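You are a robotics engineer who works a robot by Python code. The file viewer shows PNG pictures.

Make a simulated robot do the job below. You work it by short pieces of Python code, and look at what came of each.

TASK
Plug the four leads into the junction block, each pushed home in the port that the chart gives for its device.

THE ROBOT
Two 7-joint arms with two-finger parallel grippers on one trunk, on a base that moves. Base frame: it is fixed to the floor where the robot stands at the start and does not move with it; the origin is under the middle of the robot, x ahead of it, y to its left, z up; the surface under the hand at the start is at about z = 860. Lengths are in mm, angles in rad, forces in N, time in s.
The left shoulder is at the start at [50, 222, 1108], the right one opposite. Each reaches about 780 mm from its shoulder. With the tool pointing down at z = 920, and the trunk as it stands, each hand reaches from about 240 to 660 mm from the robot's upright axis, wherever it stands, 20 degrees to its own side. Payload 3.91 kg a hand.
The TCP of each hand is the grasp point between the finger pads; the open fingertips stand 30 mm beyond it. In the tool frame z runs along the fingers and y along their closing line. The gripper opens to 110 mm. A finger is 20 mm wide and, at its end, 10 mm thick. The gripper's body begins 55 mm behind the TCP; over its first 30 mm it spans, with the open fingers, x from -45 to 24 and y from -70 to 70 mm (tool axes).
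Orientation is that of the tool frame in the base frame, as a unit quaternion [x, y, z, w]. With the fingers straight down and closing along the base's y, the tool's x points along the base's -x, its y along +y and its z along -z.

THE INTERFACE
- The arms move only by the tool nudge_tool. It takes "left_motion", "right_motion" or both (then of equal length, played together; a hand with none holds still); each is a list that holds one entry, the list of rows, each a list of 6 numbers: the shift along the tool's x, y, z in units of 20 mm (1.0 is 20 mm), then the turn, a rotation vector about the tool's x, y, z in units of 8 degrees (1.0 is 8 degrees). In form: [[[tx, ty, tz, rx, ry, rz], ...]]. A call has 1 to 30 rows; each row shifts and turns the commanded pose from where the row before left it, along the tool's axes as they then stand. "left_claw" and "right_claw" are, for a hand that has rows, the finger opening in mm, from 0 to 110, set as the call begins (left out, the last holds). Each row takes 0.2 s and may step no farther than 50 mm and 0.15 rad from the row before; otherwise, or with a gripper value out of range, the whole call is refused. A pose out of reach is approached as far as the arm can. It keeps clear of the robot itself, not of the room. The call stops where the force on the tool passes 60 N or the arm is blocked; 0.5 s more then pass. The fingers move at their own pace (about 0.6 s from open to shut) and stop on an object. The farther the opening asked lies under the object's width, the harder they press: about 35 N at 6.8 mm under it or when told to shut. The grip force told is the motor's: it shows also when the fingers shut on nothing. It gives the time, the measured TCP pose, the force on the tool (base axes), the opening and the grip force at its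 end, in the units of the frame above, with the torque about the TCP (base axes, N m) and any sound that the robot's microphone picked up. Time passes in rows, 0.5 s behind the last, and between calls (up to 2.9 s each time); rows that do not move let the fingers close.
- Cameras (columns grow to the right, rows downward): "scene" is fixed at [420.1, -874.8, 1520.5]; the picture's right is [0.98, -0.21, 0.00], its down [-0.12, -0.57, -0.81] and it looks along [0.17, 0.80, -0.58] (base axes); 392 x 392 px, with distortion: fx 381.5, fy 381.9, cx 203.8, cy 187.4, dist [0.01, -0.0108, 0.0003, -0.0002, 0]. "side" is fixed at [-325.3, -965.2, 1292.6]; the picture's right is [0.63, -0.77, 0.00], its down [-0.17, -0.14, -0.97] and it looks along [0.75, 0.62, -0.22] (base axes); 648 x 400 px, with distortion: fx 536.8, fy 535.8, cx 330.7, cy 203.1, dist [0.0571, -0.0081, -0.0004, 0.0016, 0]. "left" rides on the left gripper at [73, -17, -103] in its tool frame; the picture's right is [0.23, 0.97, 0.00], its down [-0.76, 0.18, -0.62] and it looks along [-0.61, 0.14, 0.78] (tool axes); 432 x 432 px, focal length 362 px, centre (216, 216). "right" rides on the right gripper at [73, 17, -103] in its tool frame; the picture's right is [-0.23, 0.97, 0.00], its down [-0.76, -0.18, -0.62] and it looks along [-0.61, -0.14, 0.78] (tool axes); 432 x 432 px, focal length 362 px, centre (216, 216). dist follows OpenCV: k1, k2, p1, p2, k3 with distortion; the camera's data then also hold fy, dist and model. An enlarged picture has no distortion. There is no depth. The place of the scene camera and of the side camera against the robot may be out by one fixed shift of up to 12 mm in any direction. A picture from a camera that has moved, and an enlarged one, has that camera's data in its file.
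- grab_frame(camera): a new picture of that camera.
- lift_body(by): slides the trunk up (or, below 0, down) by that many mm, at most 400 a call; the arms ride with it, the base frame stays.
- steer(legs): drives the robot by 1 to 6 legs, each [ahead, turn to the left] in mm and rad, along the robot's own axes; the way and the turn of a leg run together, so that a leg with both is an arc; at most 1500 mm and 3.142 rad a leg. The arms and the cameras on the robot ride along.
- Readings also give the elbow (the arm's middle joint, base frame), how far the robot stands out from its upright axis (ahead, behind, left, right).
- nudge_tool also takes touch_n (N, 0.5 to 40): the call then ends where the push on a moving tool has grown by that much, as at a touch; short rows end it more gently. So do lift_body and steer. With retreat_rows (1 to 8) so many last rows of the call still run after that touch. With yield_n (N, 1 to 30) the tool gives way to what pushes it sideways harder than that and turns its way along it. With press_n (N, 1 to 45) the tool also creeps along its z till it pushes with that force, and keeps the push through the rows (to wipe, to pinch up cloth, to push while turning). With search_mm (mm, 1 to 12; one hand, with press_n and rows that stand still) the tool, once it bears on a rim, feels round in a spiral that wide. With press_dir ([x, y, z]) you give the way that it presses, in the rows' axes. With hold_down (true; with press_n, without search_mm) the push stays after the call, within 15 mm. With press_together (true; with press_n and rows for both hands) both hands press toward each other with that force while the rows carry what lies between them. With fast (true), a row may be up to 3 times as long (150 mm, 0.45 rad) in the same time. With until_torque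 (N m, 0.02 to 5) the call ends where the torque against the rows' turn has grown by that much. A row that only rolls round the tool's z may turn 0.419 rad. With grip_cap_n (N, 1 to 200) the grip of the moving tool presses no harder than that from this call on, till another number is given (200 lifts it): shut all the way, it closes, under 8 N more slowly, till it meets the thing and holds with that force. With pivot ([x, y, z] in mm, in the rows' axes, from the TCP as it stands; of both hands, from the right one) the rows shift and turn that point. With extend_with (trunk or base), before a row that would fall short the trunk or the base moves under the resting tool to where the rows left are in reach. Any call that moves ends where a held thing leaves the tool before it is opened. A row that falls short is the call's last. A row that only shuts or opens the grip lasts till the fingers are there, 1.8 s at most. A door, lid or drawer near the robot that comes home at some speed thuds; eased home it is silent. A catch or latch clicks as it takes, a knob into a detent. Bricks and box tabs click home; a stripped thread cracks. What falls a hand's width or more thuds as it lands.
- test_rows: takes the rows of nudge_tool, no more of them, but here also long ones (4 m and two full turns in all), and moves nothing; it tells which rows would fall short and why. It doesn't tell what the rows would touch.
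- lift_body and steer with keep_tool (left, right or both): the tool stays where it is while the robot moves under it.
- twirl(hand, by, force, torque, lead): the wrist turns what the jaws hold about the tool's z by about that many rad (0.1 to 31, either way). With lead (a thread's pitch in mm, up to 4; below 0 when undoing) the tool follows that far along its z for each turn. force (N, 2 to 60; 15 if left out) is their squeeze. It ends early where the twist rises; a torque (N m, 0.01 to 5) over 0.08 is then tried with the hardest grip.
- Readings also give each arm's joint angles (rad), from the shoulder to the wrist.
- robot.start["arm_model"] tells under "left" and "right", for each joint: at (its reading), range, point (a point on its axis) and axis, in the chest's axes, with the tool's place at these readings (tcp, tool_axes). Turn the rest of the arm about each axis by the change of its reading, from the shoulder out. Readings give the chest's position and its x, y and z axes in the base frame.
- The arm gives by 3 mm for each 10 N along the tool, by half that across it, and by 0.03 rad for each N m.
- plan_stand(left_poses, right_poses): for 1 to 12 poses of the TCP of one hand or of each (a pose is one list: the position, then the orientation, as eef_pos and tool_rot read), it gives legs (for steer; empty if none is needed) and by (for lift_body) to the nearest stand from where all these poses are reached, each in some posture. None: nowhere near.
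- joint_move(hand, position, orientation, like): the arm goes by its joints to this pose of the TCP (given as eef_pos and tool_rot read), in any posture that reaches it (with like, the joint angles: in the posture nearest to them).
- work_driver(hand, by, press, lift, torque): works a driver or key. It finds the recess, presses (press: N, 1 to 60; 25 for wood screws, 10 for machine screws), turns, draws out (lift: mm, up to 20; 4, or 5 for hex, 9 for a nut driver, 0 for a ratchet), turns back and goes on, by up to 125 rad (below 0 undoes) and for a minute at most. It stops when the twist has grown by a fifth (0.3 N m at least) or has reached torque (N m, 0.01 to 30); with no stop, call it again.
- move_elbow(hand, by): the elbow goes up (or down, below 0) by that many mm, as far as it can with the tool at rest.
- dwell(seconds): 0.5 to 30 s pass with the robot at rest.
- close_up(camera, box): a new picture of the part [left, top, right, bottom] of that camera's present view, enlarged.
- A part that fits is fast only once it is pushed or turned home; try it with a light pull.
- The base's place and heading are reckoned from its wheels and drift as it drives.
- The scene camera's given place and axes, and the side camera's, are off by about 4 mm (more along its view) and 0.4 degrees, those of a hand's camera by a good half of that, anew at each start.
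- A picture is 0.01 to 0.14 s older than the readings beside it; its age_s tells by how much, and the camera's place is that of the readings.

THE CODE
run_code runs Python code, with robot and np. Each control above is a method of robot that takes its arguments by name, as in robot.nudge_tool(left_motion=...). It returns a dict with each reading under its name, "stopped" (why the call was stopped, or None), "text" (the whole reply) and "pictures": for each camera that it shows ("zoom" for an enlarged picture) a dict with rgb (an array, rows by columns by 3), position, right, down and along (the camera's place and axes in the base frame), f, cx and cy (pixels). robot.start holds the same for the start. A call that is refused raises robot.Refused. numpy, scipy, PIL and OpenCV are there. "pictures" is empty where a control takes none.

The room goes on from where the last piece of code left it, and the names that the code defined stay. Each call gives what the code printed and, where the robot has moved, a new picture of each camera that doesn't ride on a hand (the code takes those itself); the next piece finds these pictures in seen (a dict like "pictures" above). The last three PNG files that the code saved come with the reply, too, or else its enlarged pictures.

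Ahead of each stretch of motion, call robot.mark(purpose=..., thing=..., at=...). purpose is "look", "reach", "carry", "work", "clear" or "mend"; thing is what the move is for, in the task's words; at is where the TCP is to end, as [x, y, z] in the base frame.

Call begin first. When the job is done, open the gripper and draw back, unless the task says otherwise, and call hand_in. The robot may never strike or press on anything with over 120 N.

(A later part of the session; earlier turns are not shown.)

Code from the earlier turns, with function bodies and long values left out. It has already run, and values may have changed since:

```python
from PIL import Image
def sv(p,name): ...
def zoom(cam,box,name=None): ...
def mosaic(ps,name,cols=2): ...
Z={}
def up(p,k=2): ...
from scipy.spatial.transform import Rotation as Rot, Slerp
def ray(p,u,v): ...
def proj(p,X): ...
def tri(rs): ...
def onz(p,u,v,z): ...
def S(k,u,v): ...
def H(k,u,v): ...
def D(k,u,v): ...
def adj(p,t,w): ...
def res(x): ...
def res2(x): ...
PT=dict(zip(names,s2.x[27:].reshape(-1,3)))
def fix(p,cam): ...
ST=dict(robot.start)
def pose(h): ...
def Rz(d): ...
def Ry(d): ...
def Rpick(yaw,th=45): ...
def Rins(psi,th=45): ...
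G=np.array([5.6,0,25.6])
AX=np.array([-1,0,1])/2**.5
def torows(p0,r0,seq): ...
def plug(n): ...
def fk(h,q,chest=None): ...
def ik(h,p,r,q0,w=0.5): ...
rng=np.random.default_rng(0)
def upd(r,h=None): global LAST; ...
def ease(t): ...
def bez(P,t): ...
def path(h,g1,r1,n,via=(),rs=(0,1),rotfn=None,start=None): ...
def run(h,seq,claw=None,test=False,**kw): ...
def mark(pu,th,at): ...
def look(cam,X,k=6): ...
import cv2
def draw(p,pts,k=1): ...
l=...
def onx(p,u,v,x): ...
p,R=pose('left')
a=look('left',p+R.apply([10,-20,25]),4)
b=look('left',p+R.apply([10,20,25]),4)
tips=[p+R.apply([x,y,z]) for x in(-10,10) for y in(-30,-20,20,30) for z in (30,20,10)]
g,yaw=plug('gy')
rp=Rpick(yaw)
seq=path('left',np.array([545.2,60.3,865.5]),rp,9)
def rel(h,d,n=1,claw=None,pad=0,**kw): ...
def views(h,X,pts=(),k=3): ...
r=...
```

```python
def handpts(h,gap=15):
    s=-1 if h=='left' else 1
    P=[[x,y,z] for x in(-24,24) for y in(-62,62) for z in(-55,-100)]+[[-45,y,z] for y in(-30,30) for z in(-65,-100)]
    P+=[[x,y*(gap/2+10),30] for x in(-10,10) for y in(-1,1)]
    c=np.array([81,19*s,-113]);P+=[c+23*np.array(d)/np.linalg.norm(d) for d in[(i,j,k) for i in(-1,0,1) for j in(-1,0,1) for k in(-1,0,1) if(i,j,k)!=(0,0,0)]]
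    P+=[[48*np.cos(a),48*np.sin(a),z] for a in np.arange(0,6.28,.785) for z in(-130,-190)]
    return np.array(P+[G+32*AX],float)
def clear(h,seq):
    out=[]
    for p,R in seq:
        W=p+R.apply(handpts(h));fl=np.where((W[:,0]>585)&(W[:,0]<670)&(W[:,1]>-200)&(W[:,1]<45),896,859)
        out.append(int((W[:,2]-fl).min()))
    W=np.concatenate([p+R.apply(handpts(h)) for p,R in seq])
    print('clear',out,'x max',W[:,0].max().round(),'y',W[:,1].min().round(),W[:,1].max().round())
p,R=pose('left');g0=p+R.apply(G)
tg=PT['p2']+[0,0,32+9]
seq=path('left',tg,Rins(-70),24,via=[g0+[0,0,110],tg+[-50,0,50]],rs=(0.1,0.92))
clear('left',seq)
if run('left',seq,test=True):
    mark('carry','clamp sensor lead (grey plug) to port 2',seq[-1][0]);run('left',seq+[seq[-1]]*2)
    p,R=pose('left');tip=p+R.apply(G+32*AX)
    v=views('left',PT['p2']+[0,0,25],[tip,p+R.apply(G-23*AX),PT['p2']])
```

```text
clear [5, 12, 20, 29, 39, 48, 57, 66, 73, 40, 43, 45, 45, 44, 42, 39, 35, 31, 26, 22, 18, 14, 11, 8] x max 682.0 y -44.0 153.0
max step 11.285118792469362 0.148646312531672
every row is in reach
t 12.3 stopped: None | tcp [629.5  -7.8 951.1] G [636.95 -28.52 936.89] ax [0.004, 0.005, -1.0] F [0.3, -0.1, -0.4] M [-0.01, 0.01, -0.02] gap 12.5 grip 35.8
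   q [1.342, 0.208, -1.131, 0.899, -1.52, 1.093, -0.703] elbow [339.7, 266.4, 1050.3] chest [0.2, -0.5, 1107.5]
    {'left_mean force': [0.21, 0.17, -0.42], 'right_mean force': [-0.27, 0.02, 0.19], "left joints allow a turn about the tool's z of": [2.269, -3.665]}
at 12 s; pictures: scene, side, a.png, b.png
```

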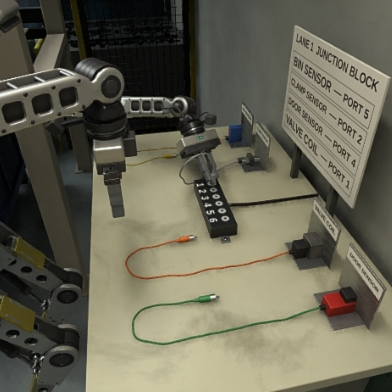

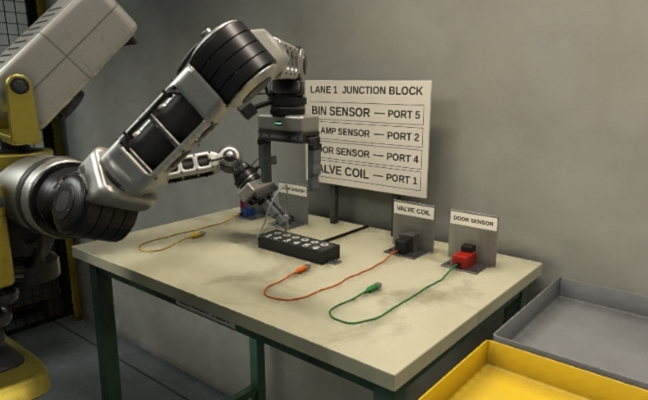

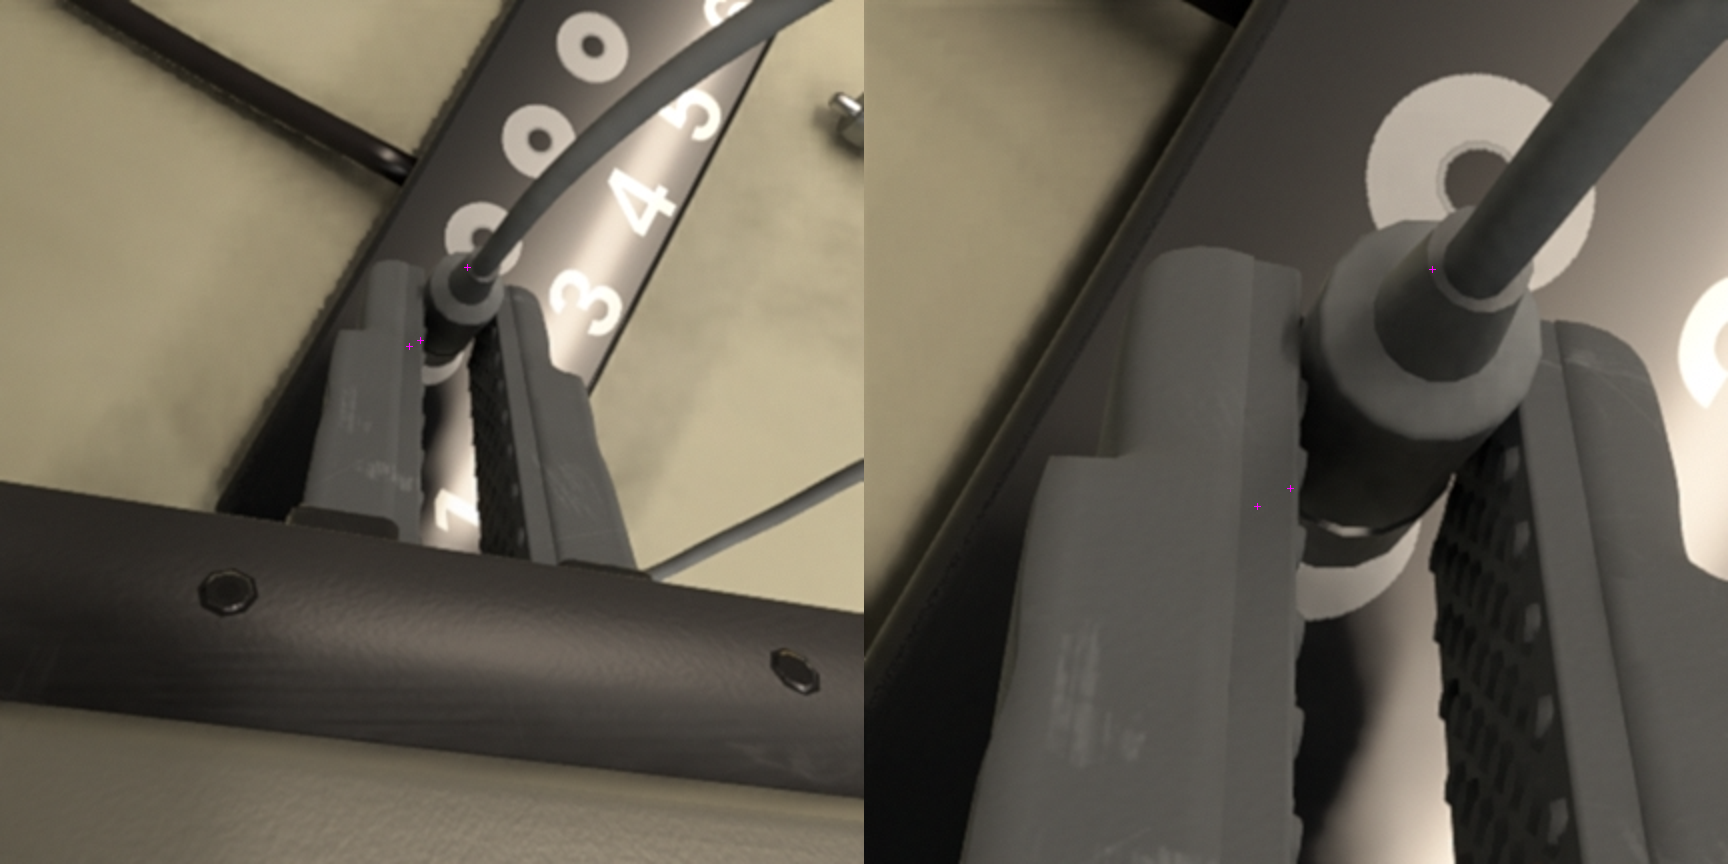

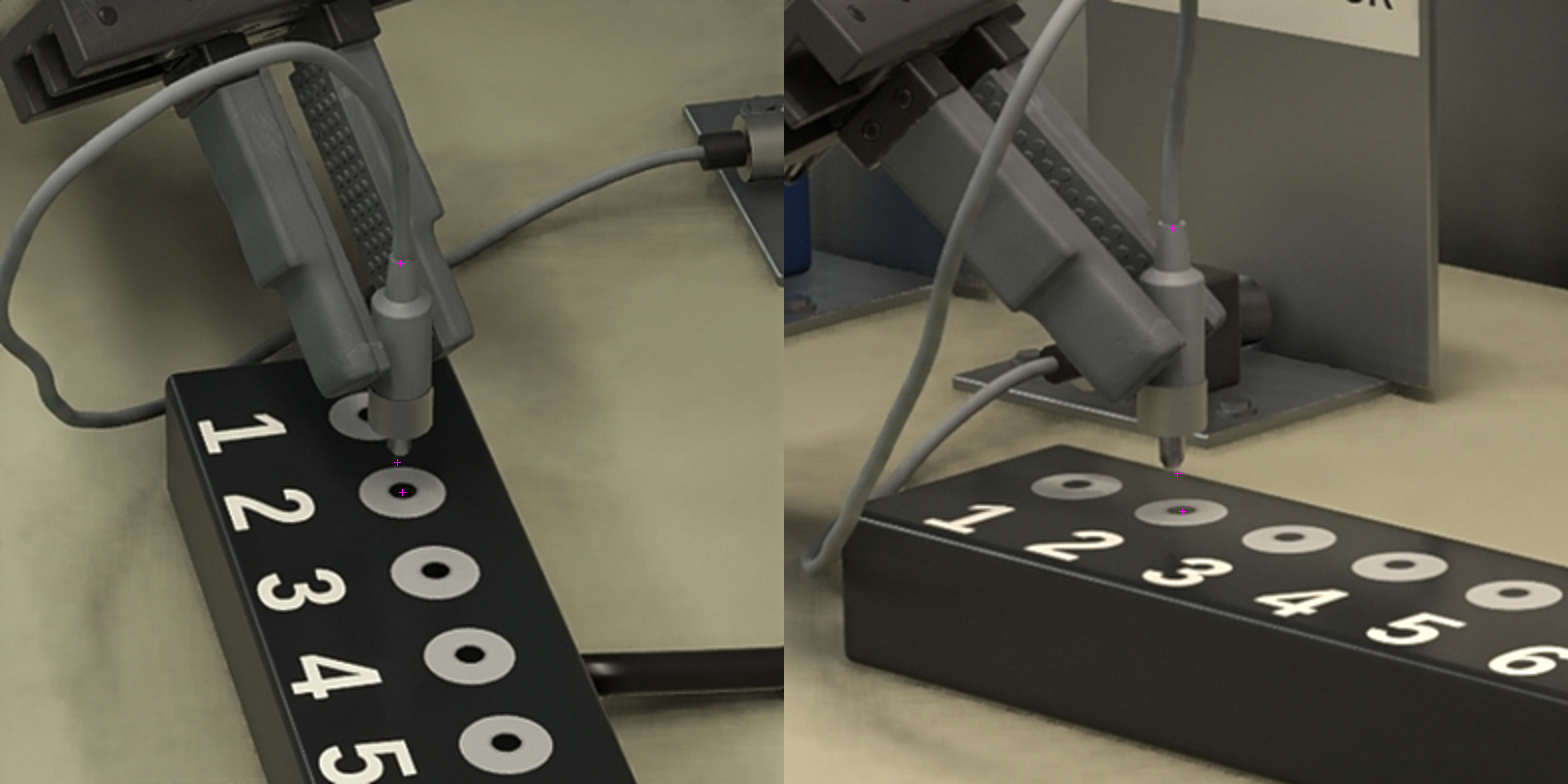

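```python
from scipy.ndimage import gaussian_filter,map_coordinates
from scipy.optimize import minimize
def crop(p,X,half,k):
    u,v=proj(p,X);u0,v0=int(u-half),int(v-half)
    im=Image.fromarray(p['rgb']).crop((u0,v0,u0+2*half,v0+2*half)).resize((2*half*k,2*half*k),Image.BICUBIC)
    q=dict(p);q.update(rgb=np.array(im),f=p['f']*k,cx=(p['cx']-u0)*k,cy=(p['cy']-v0)*k);return q
def rad(s):return np.interp(s,[0,1.5,8.9,9,20,20.1,42.5,45,55],[1.5,2.5,2.5,7.9,7.9,7.4,7.4,4.3,3.1])
def samp(img,uv):return np.stack([map_coordinates(img[...,c],[uv[:,1]-.5,uv[:,0]-.5],order=1,mode='nearest') for c in range(3)],-1)
def sil(p,tip,a,ss,side,dr=0):
    n=np.cross(a,tip-p['position']);n/=np.linalg.norm(n)
    if n@p['right']<0:n=-n
    return proj(p,tip-np.outer(ss,a)+side*np.outer(rad(ss)+dr,n))
def ring(c,r,a=np.array([0,0,1.]),n=48):
    u=np.cross(a,[.1,1,0]);u/=np.linalg.norm(u);w=np.cross(a,u);t=np.linspace(0,2*np.pi,n,endpoint=False)
    return c+r*(np.outer(np.cos(t),u)+np.outer(np.sin(t),w))
def over(p,tip,a,port,half=90,k=4):
    q=crop(p,tip-18*a,half,k);im=q['rgb'].copy()
    uv=[sil(q,tip,a,np.arange(0,55.1,1.),sd) for sd in(-1,1)]+[proj(q,ring(tip-s*a,rad(s),a,24)) for s in(0,9,20,55)]+[proj(q,ring(port,r,n=32)) for r in(3,10.2)]
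    for u,v in np.concatenate(uv):cv2.circle(im,(int(u),int(v)),1,(255,0,255),-1)
    return im
def regport(p,ports):
    # shift the picture's centre so that the port rings match
    img=gaussian_filter(p['rgb'].astype(float),(.7,.7,0))
    def f(d):return -sum((samp(img,proj(p,ring(c,9.6))+d)-samp(img,proj(p,ring(c,10.8))+d)).mean() for c in ports)
    s=minimize(f,[0,0],method='Nelder-Mead',options=dict(initial_simplex=[[0,0],[1,0],[0,1]]))
    q=dict(p);q['cx']+=s.x[0];q['cy']+=s.x[1];print('reg',s.x,round(s.fun));return q
def fitplug(ps,tip,a,segs):
    imgs=[gaussian_filter(p['rgb'].astype(float),(.7,.7,0)) for p in ps]
    def un(x):
        t=tip+[x[0],x[1],0];e=tip-55*a+[x[2],x[3],0];return t,(t-e)/np.linalg.norm(t-e)
    def f(x):
        t,b=un(x);sc=0
        for p,img,sg in zip(ps,imgs,segs):
            for s0,s1,sd in sg:
                ss=np.arange(s0,s1,.5)
                sc+=np.sqrt(np.linalg.norm(samp(img,sil(p,t,b,ss,sd,-.35))-samp(img,sil(p,t,b,ss,sd,.35)),axis=1)+3).sum()
        return -sc
    best=min((minimize(f,x0,method='Nelder-Mead',options=dict(initial_simplex=x0+np.r_[np.zeros((1,4)),.6*np.eye(4)])) for x0 in [np.zeros(4)]+[np.tile(rng.normal(0,1,2),2) for _ in range(7)]),key=lambda s:s.fun)
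    return un(best.x)
sc=regport(v[1],[PT['p%d'%i] for i in(2,3,4)]);sd=regport(v[2],[PT['p%d'%i] for i in(1,2,3,4)])
t0=tri([ray(sc,400/2,453/2),ray(sd,(1172-784+256)/2,466/2)]);e0=tri([ray(sc,403/2,257/2),ray(sd,(1172-784+256)/2,224/2)]);print(t0,e0)
a0=(t0[0]-e0[0]);a0/=np.linalg.norm(a0)
B=lambda a,b:[(a,b,-1),(a,b,1)]
t1,a1=fitplug([sc,sd],t0[0],a0,[B(1.5,4)+B(10,19)+B(36,42)+B(48,54),B(1.5,7)+B(10,18)+[(21,42,1)]+B(46,54)])
print(t1,a1.round(4).tolist(),PT['p2']-t1)
p,R=pose('left');print('in tool',R.inv().apply(t1-p),G+32*AX,R.inv().apply(a1).round(3).tolist())
mosaic([over(sc,t1,a1,PT['p2']),over(sd,t1,a1,PT['p2'])],'a.png')
```

```text
reg [-0.02  0.15] -281
reg [-0.14  0.45] -200
(array([638.26, -25.91, 905.84]), [0.2, 0.2]) (array([637.78, -27.73, 960.8 ]), [0.0, 0.0])
[637.49 -26.16 905.84] [-0.0254, -0.0046, -0.9997] [  1.14  -1.75 -10.02]
in tool [-17.75  -1.14  46.19] [-17.03   0.    48.23] [-0.708, 0.031, 0.706]
at 12 s; pictures: a.png
```

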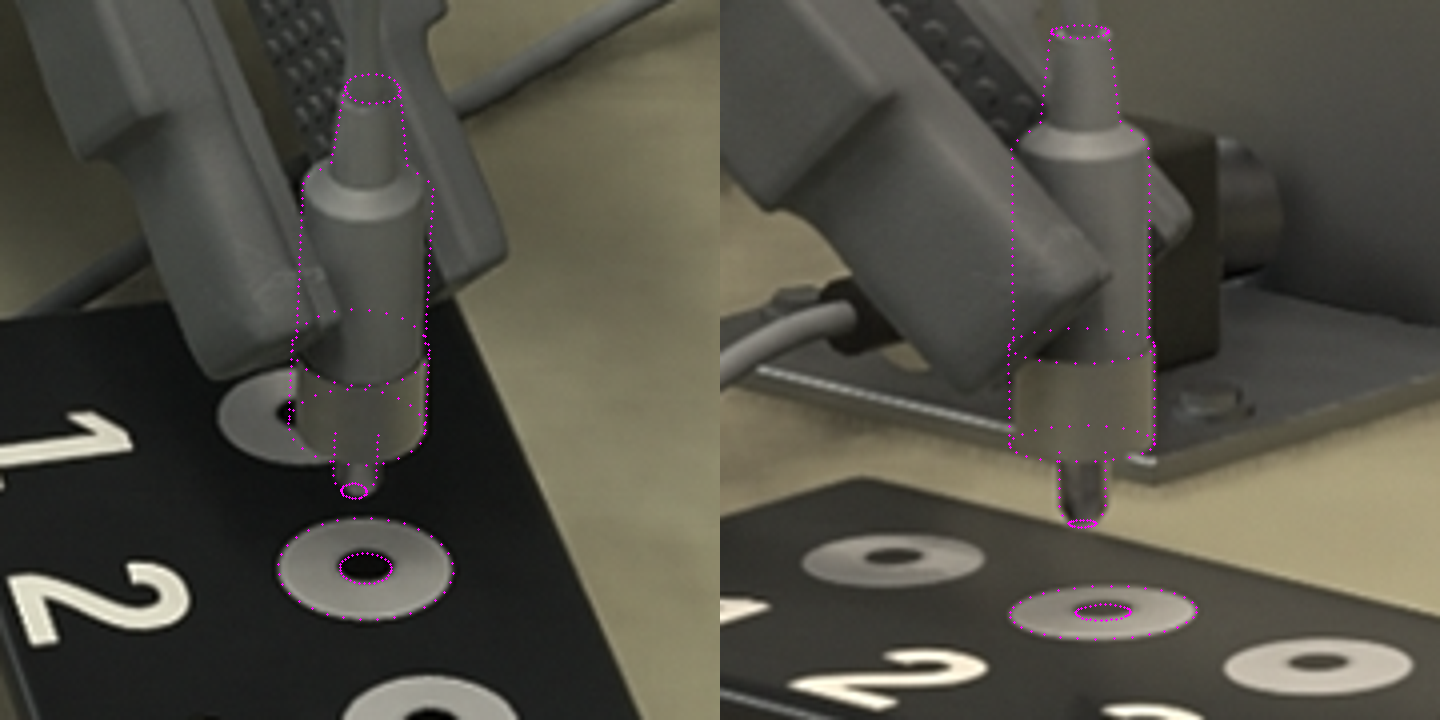

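```python
def shift(h,tip,a,target,n=4,pad=1,**kw):
    p,R=pose(h);a=np.array(a)/np.linalg.norm(a);w=np.cross(a,[0,0,-1]);seq=[];d=np.array(target)-tip
    for i in range(1,n+1):
        t=i/n;u=min(1,t*1.4);Q=Rot.from_rotvec(w*u)
        seq.append((tip+d*[u,u,t]+Q.apply(p-tip),Q*R))
    return seq+[seq[-1]]*pad
tip=np.array([638.1,-25.7,905.8]);a=np.array([0,0.017,-1])
p,R=pose('left');TIPT=R.inv().apply(tip-p);AT=R.inv().apply(a/np.linalg.norm(a))
seq=shift('left',tip,a,PT['p2']+[0,0,2.5])
mark('carry','clamp sensor lead (grey plug) to port 2',seq[-1][0]);run('left',seq)
p,R=pose('left');tip=p+R.apply(TIPT);a=R.apply(AT);print(tip,a.round(3).tolist())
sc=regport(look('scene',PT['p2']+[0,0,25]),[PT['p%d'%i] for i in(3,4)]);sd=regport(look('side',PT['p2']+[0,0,25]),[PT['p%d'%i] for i in(1,3,4)])
mosaic([over(sc,tip,a,PT['p2']),over(sd,tip,a,PT['p2']),crop(sc,PT['p2']+[0,0,6],36,10),crop(sd,PT['p2']+[0,0,6],36,10)],'a.png')
```

```text
t 13.6 stopped: None | tcp [631.7  -9.9 943.7] G [639.3  -30.82 929.87] ax [0.006, -0.013, -1.0] F [0.7, 0.9, -0.9] M [-0.01, 0.01, 0.01] gap 12.5 grip 35.4
   q [1.323, 0.206, -1.126, 0.894, -1.515, 1.068, -0.716] elbow [336.2, 265.7, 1044.5] chest [0.2, -0.6, 1107.5]
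    {"left joints allow a turn about the tool's z of": [2.269, -3.665]}
[640.51 -28.54 898.74] [0.002, -0.001, -1.0]
reg [0.07 0.16] -206
reg [-0.09  0.41] -154
at 14 s; pictures: scene, side, a.png
```

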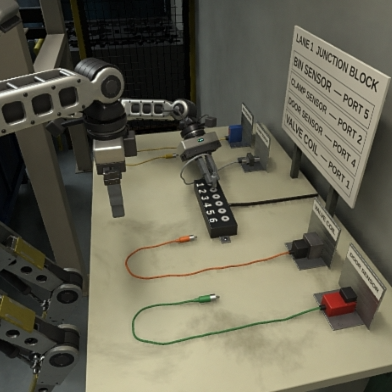

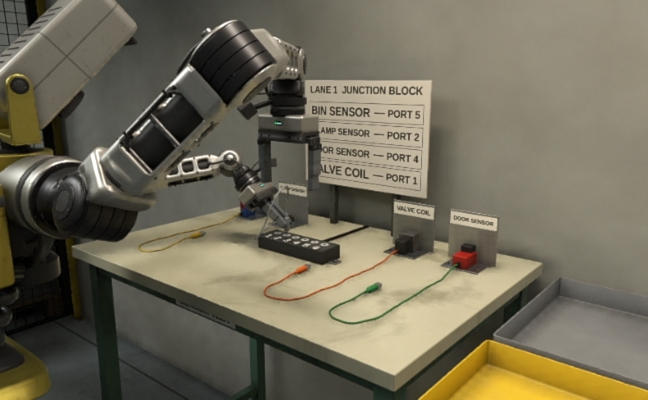

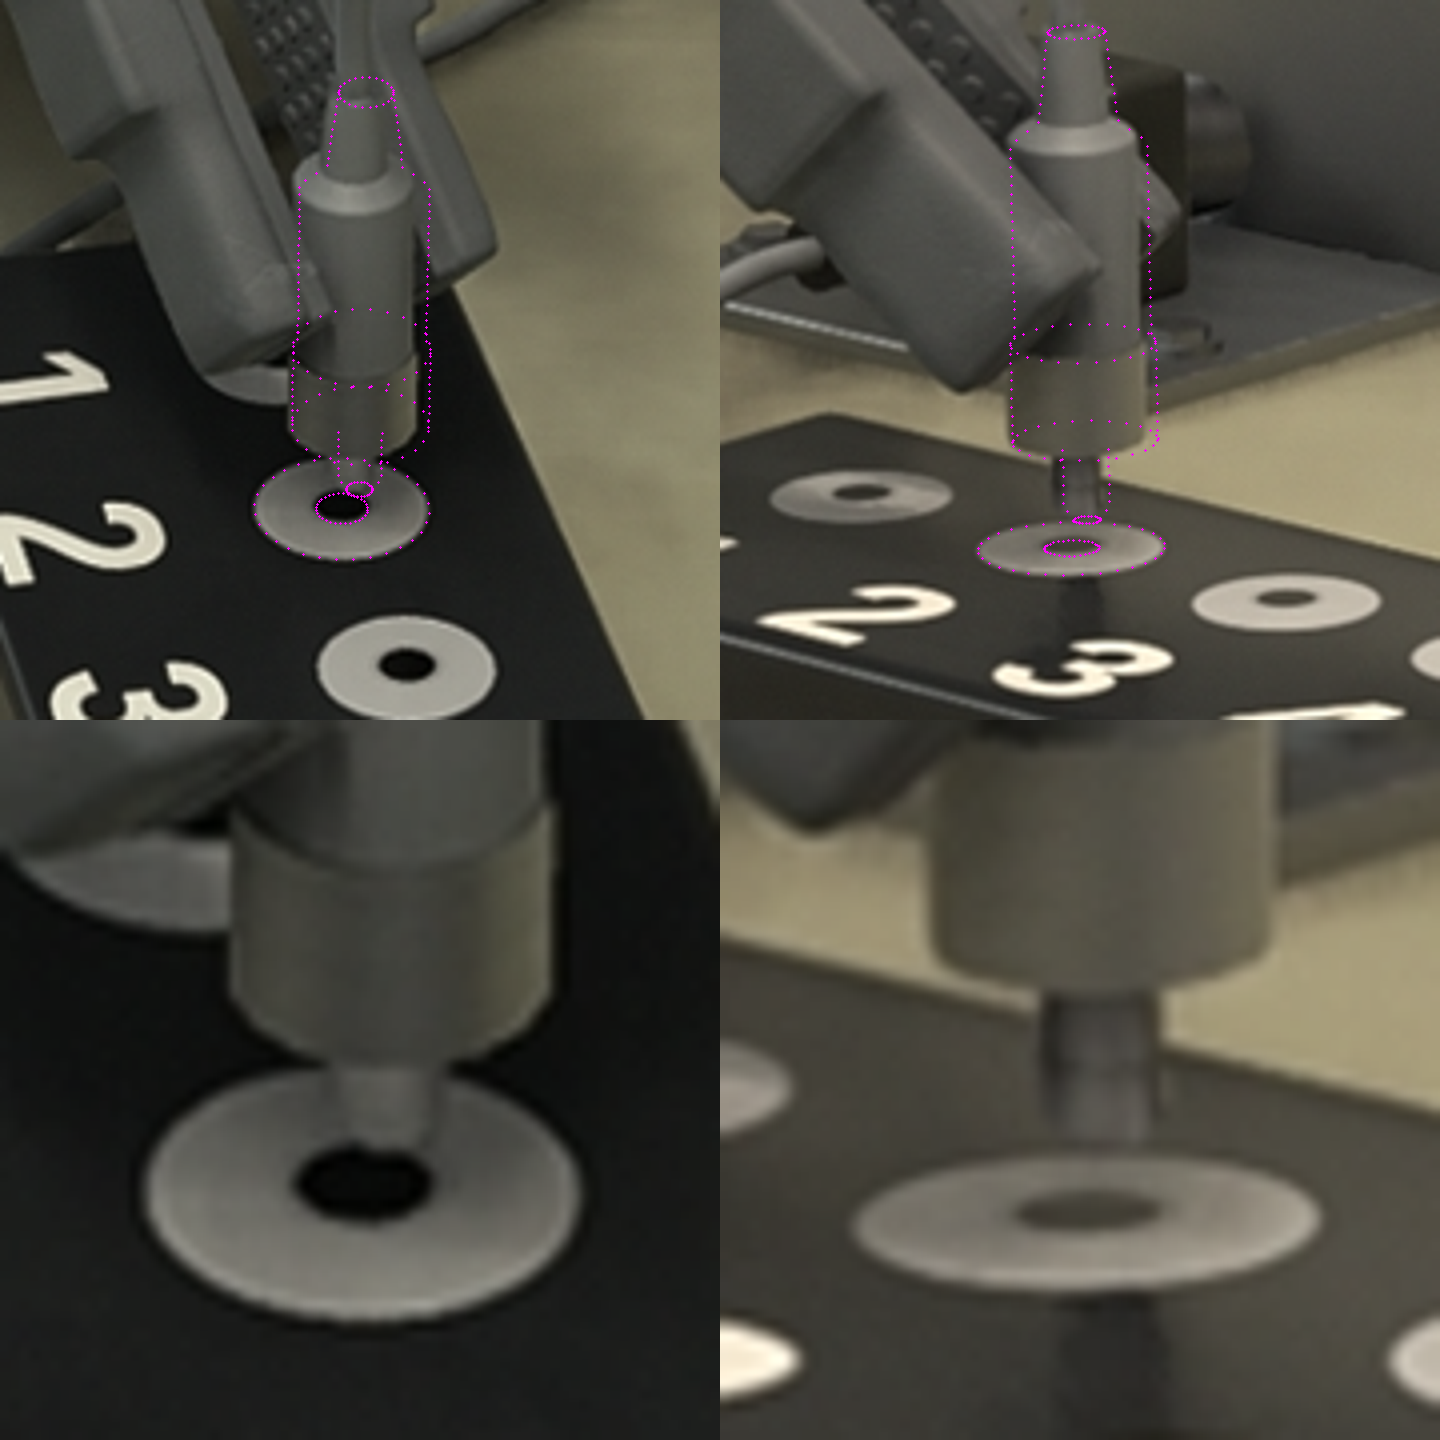

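```python
mark('work','clamp sensor lead (grey plug) into port 2',pose('left')[0]+[-1,0,-12])
r=rel('left',[-1.0,-0.15,-2],2)
def press(h,n=25,search=3,rows=3):
    p,R=pose(h)
    r=robot.nudge_tool(**{h+'_motion':[[[0]*6]*rows]},press_n=n,search_mm=search,press_dir=[float(x) for x in R.inv().apply([0,0,-1])])
    upd(r,h);return r
r=press('left');print(r['text'])
def check(h,port,regs):
    global sc,sd
    p,R=pose(h);tip=p+R.apply(TIPT);a=R.apply(AT);print('tip',tip,a.round(3).tolist(),'port',PT[port])
    sc=regport(look('scene',PT[port]+[0,0,25]),[PT['p%d'%i] for i in regs]);sd=regport(look('side',PT[port]+[0,0,25]),[PT['p%d'%i] for i in regs])
    mosaic([over(sc,tip,a,PT[port]),over(sd,tip,a,PT[port]),crop(sc,PT[port]+[0,0,6],36,10),crop(sd,PT[port]+[0,0,6],36,10)],'a.png')
check('left','p2',(3,4))
```

```text
t 14.3 stopped: None | tcp [630.3  -9.5 942.3] G [637.9  -30.42 928.47] ax [0.006, -0.013, -1.0] F [-0.3, 0.0, -0.1] M [0.02, -0.02, -0.02] gap 12.5 grip 34.8
   q [1.318, 0.209, -1.126, 0.901, -1.517, 1.065, -0.714] elbow [339.6, 267.3, 1042.1] chest [0.2, -0.5, 1107.5]
    {"left joints allow a turn about the tool's z of": [2.269, -3.665]}
t 18.1 stopped: stopped in row 3 (left hand): it sank and bears again, or is held from two sides; the commanded pose is now the measured one | tcp [630.4  -7.4 931.5] G [638.14 -29.2  919.19] ax [0.018, -0.08, -0.997] F [-4.0, 1.3, 2.5] M [0.02, 0.12, -0.08] gap 12.5 grip 34.8
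   q [1.264, 0.229, -1.093, 0.913, -1.482, 1.018, -0.771] elbow [332.3, 274.8, 1026.7] chest [-1.1, 0.1, 1107.7]
    {'left_mean force': [-0.52, 0.96, 9.02], 'right_mean force': [0.02, 0.08, -0.11], "left joints allow a turn about the tool's z of": [2.094, -3.84], 'the left tool went since the first touch': [-0.1, 2.5, -7.2], 'heard': 'snap', 'stopped in row 3 (left hand)': 'it sank and bears again, or is held from two sides; the commanded pose is now the measured one'}
time_s: 18.1
left_eef_pos: [630.4, -7.4, 931.5]
left_tool_rot: [0.744, -0.52, 0.341, 0.245]
left_contact_force: [-4.0, 1.3, 2.5]
left_mean force: [-0.52, 0.96, 9.02]
left_moment: [0.02, 0.12, -0.08]
left_finger_gap: 12.5
left_grasp_force: 34.8
left_joint angles: [1.264, 0.229, -1.093, 0.913, -1.482, 1.018, -0.771]
left_elbow: [332.3, 274.8, 1026.7]
right_eef_pos: [389.3, -278.4, 1124.3]
right_tool_rot: [0.0, 1.0, -0.001, -0.001]
right_contact_force: [-1.5, -0.2, 0.8]
right_mean force: [0.02, 0.08, -0.11]
right_moment: [-0.01, -0.01, 0.01]
right_finger_gap: 109.9
right_grasp_force: 0.1
right_joint angles: [-0.361, 2.353, 0.641, 1.77, -0.838, 1.552, -2.555]
right_elbow: [143.5, -426.7, 1306.3]
left joints allow a turn about the tool's z of: [2.094, -3.84]
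the left tool went since the first touch: [-0.1, 2.5, -7.2]
trunk travel left (down, up): [-350.0, 132.0]
robot x, y, heading: [-0.4, -0.6, -0.0]
stands out: [674.0, 293.0, 347.0, 500.0]
chest position: [-1.1, 0.1, 1107.7]
chest axes: [[1.0, -0.0002, 0.0008], [0.0002, 1.0, -0.0001], [-0.0008, 0.0001, 1.0]]
heard: snap
stopped in row 3 (left hand): it sank and bears again, or is held from two sides; the commanded pose is now the measured one
tip [639.72 -29.   887.99] [0.014, -0.067, -0.998] port [638.63 -27.91 895.82]
reg [0.07 0.16] -207
reg [-0.01  0.52] -125
at 18 s; pictures: scene, side, a.png
```

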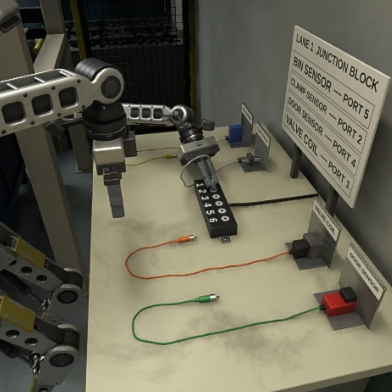

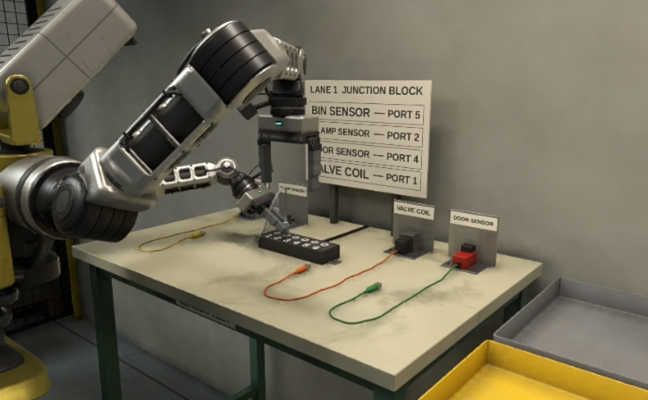

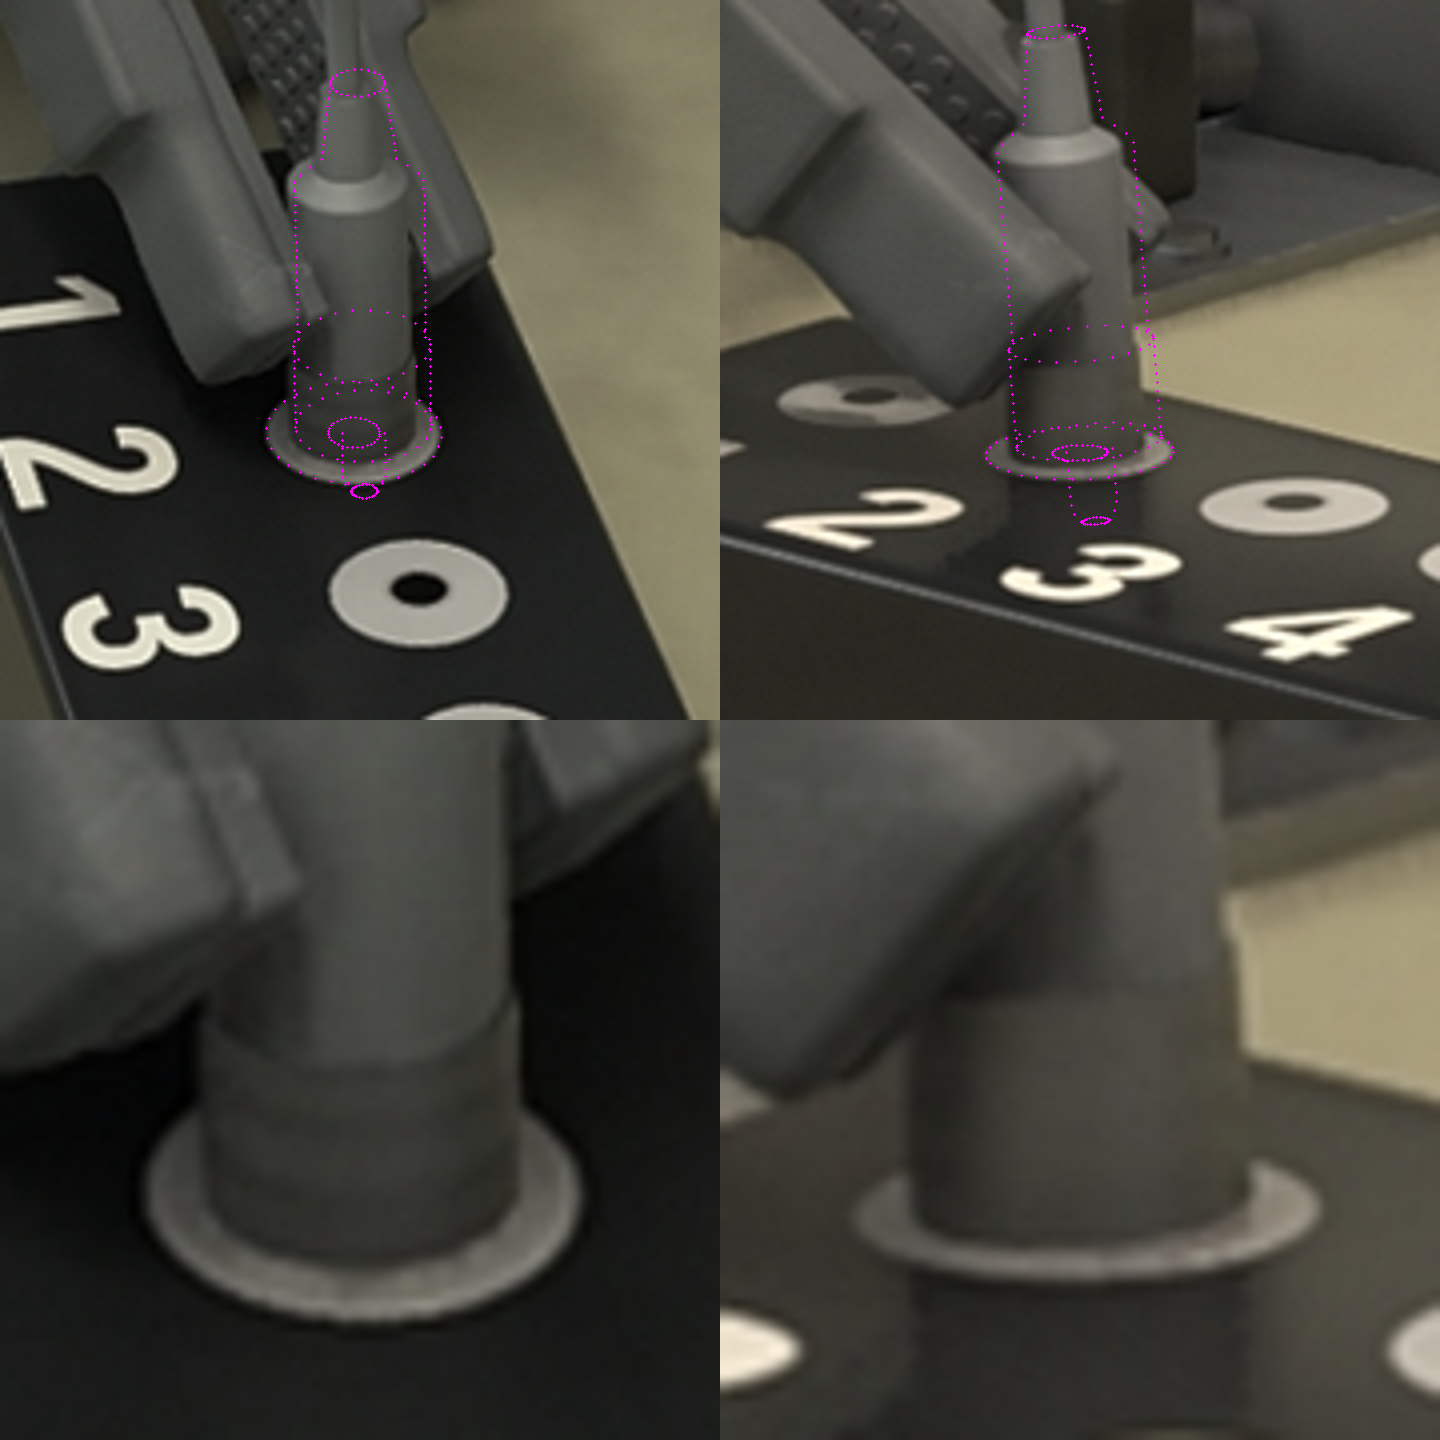

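```python
def pull(h,port,dz=2.4,n=8,frac=0.75,tn=5):
    p,R=pose(h);w=np.cross(R.apply(AT),[0,0,-1])*frac;c=p+R.apply(TIPT-7*AT);seq=[]
    for i in range(1,n+1):
        Q=Rot.from_rotvec(w*min(1,i/3));seq.append((c+[0,0,dz*i/n]+Q.apply(p-c),Q*R))
    return run(h,seq,touch_n=tn)
mark('work','clamp sensor lead (grey plug): light pull',pose('left')[0]+[0,0,2])
r=pull('left','p2')
check('left','p2',(3,4))
```

```text
t 20.1 stopped: None | tcp [630.3  -8.1 930.5] G [637.9  -29.24 917.01] ax [0.01, -0.028, -1.0] F [-4.6, 0.7, 0.5] M [0.03, 0.15, -0.09] gap 12.5 grip 34.9
   q [1.295, 0.209, -1.122, 0.894, -1.508, 1.045, -0.744] elbow [336.4, 266.6, 1036.5] chest [-0.9, 0.2, 1108.1]
    {"left joints allow a turn about the tool's z of": [2.269, -3.665]}
tip [639.22 -27.43 885.85] [0.006, -0.015, -1.0] port [638.63 -27.91 895.82]
reg [0.07 0.16] -207
reg [-0.03  0.52] -125
at 20 s; pictures: scene, side, a.png
```

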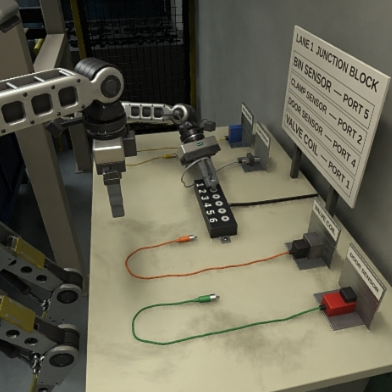

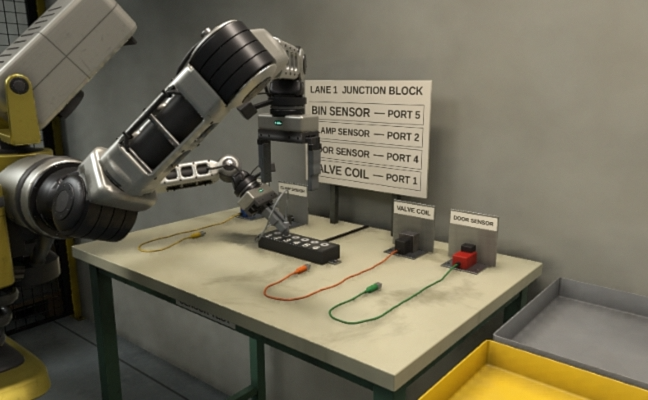

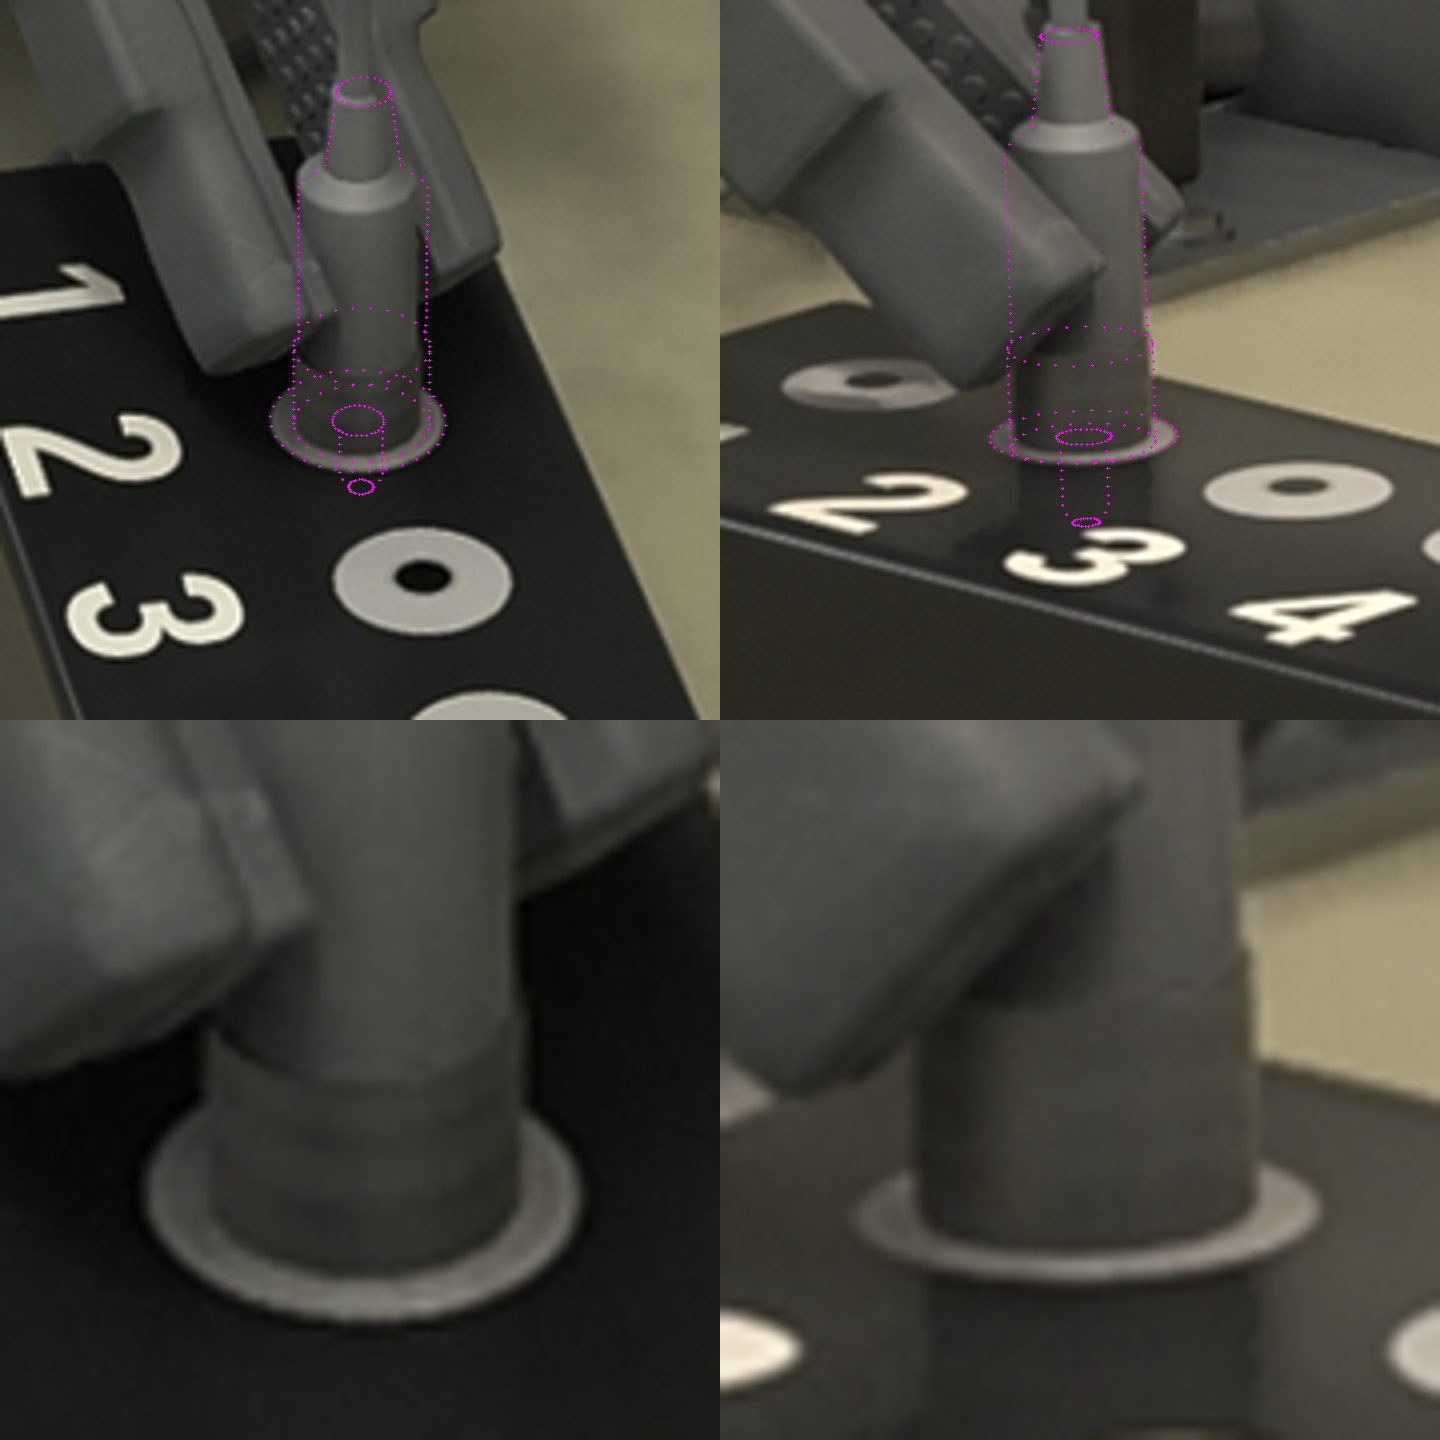

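```python
r=rel('left',[-0.6,0,2.4],8,pad=2,touch_n=4)
check('left','p2',(3,4))
```

```text
t 22.3 stopped: stopped in row 9 (left hand): the force on the tool changed by as much as was asked; the commanded pose now lies on the row's line, as far along as the tool got | tcp [630.3  -8.2 930.5] G [637.94 -29.31 916.97] ax [0.01, -0.026, -1.0] F [-0.7, -0.1, -1.8] M [0.03, 0.03, -0.01] gap 12.5 grip 35.4
   q [1.295, 0.213, -1.124, 0.899, -1.51, 1.044, -0.738] elbow [336.4, 266.6, 1036.5] chest [0.0, 0.2, 1108.0]
    {"left joints allow a turn about the tool's z of": [2.269, -3.665], 'stopped in row 9 (left hand)': "the force on the tool changed by as much as was asked; the commanded pose now lies on the row's line, as far along as the tool got"}
tip [639.27 -27.42 885.82] [0.006, -0.013, -1.0] port [638.63 -27.91 895.82]
reg [0.07 0.16] -207
reg [-0.03  0.52] -124
at 22 s; pictures: scene, side, a.png
```

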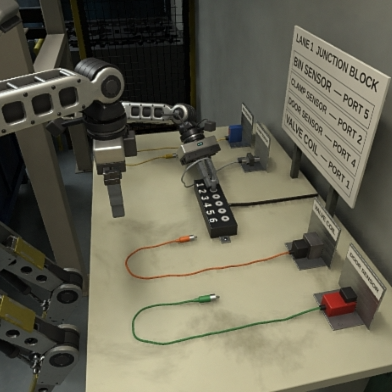

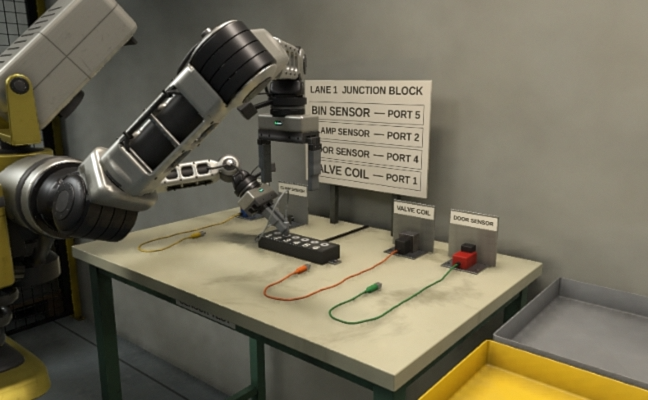

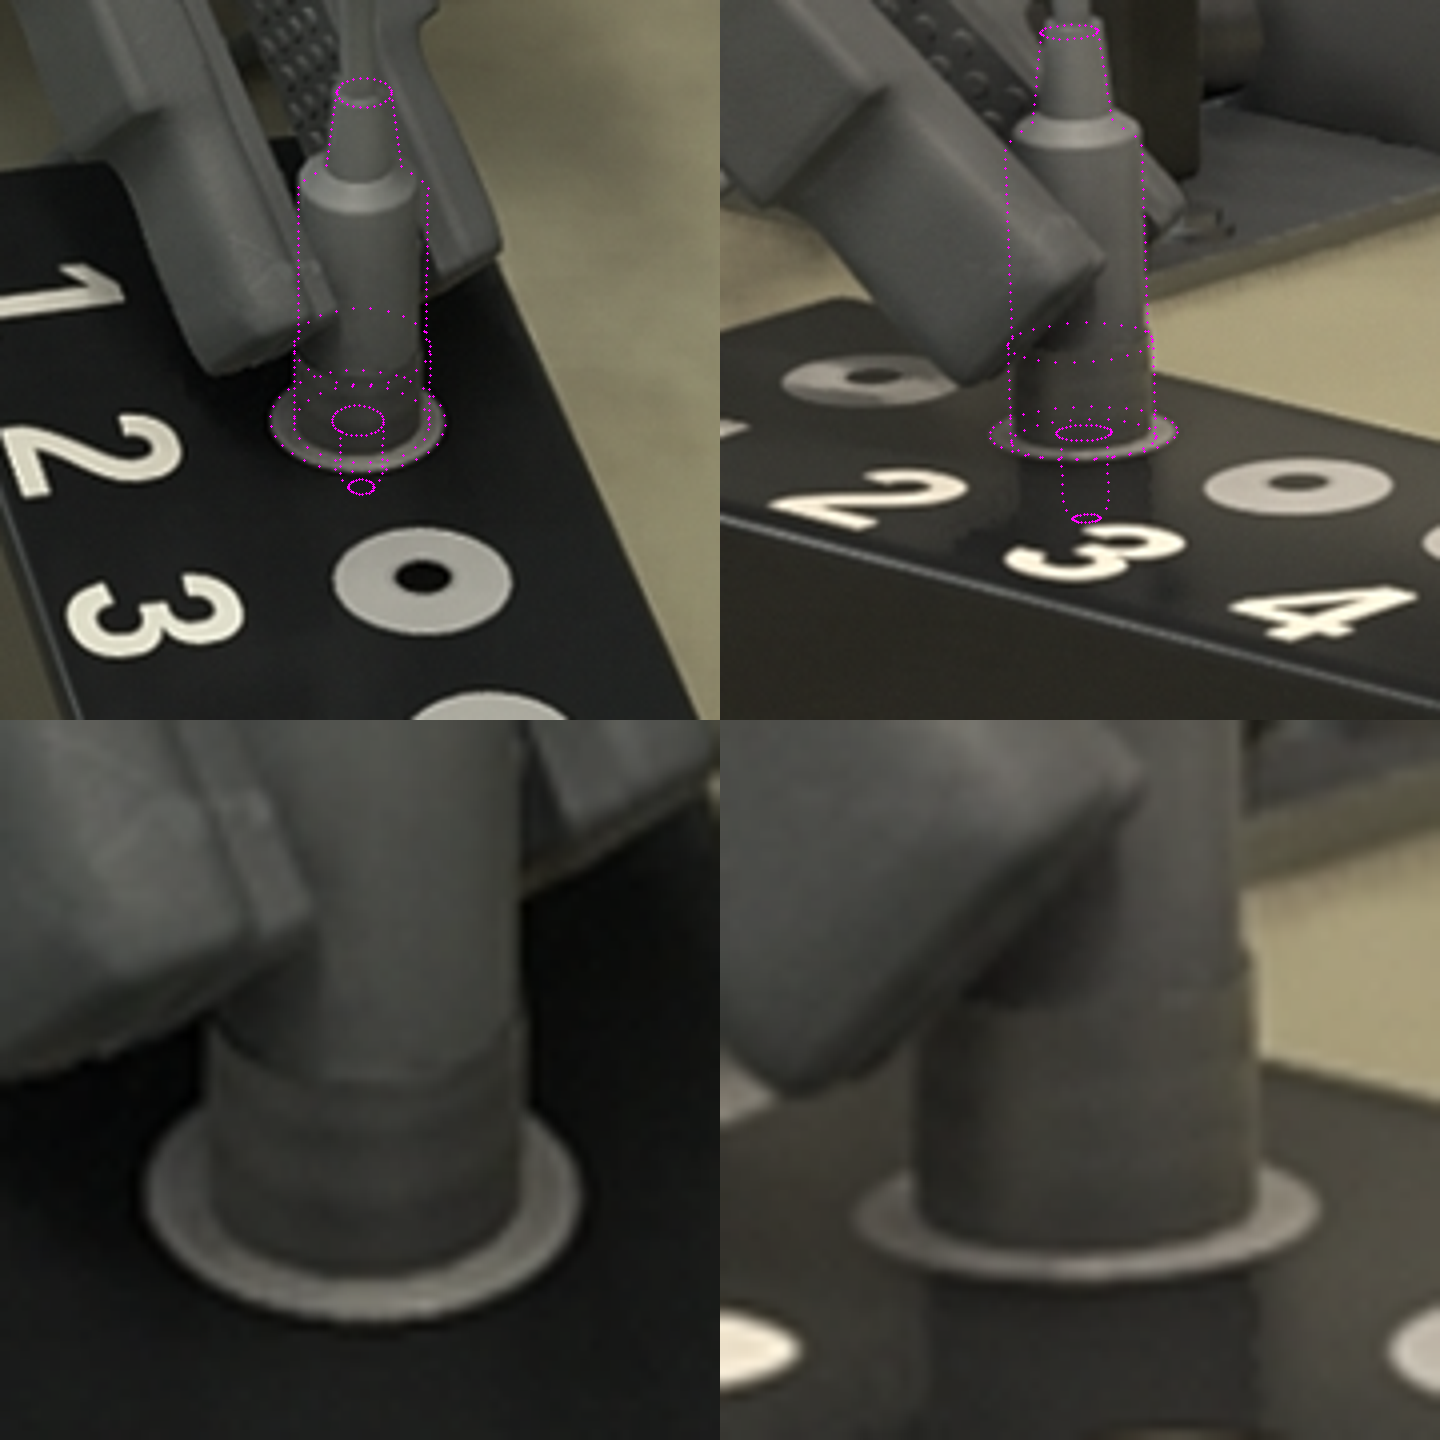

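```python
p,R=pose('left');g0=p+R.apply(G);back=-R.apply([0,0,1])
tg=g0+back*60+[-35,10,25]
seq=[(p,R)]*2+path('left',tg,R,7,via=[g0+back*50])
mark('clear','clamp sensor lead (grey plug)',seq[-1][0]);run('left',seq,claw=32)
def wide():
    global WS,WD
    WS=fix(zoom('scene',[95,95,345,345]),'scene');WD=fix(zoom('side',[130,140,470,350]),'side')
    a=fix(zoom('scene',[150,135,270,255]),'scene');b=fix(zoom('side',[215,185,377,285]),'side')
    mosaic([up(WS),up(a)],'a.png');mosaic([up(WD),up(b)],'b.png',1);return a,b
w=wide()
```

```text
t 24.7 stopped: None | tcp [581.5  42.1 996.6] G [589.17  21.02 983.05] ax [0.011, -0.024, -1.0] F [0.2, 0.4, -0.3] M [0.0, 0.0, 0.0] gap 32.5 grip 0.0
   q [1.33, 0.482, -1.094, 1.318, -1.499, 1.134, -0.515] elbow [315.4, 344.7, 1051.9] chest [-0.1, 0.2, 1108.0]
    {"left joints allow a turn about the tool's z of": [2.443, -3.491]}
at 25 s; pictures: scene, side, a.png, b.png
```

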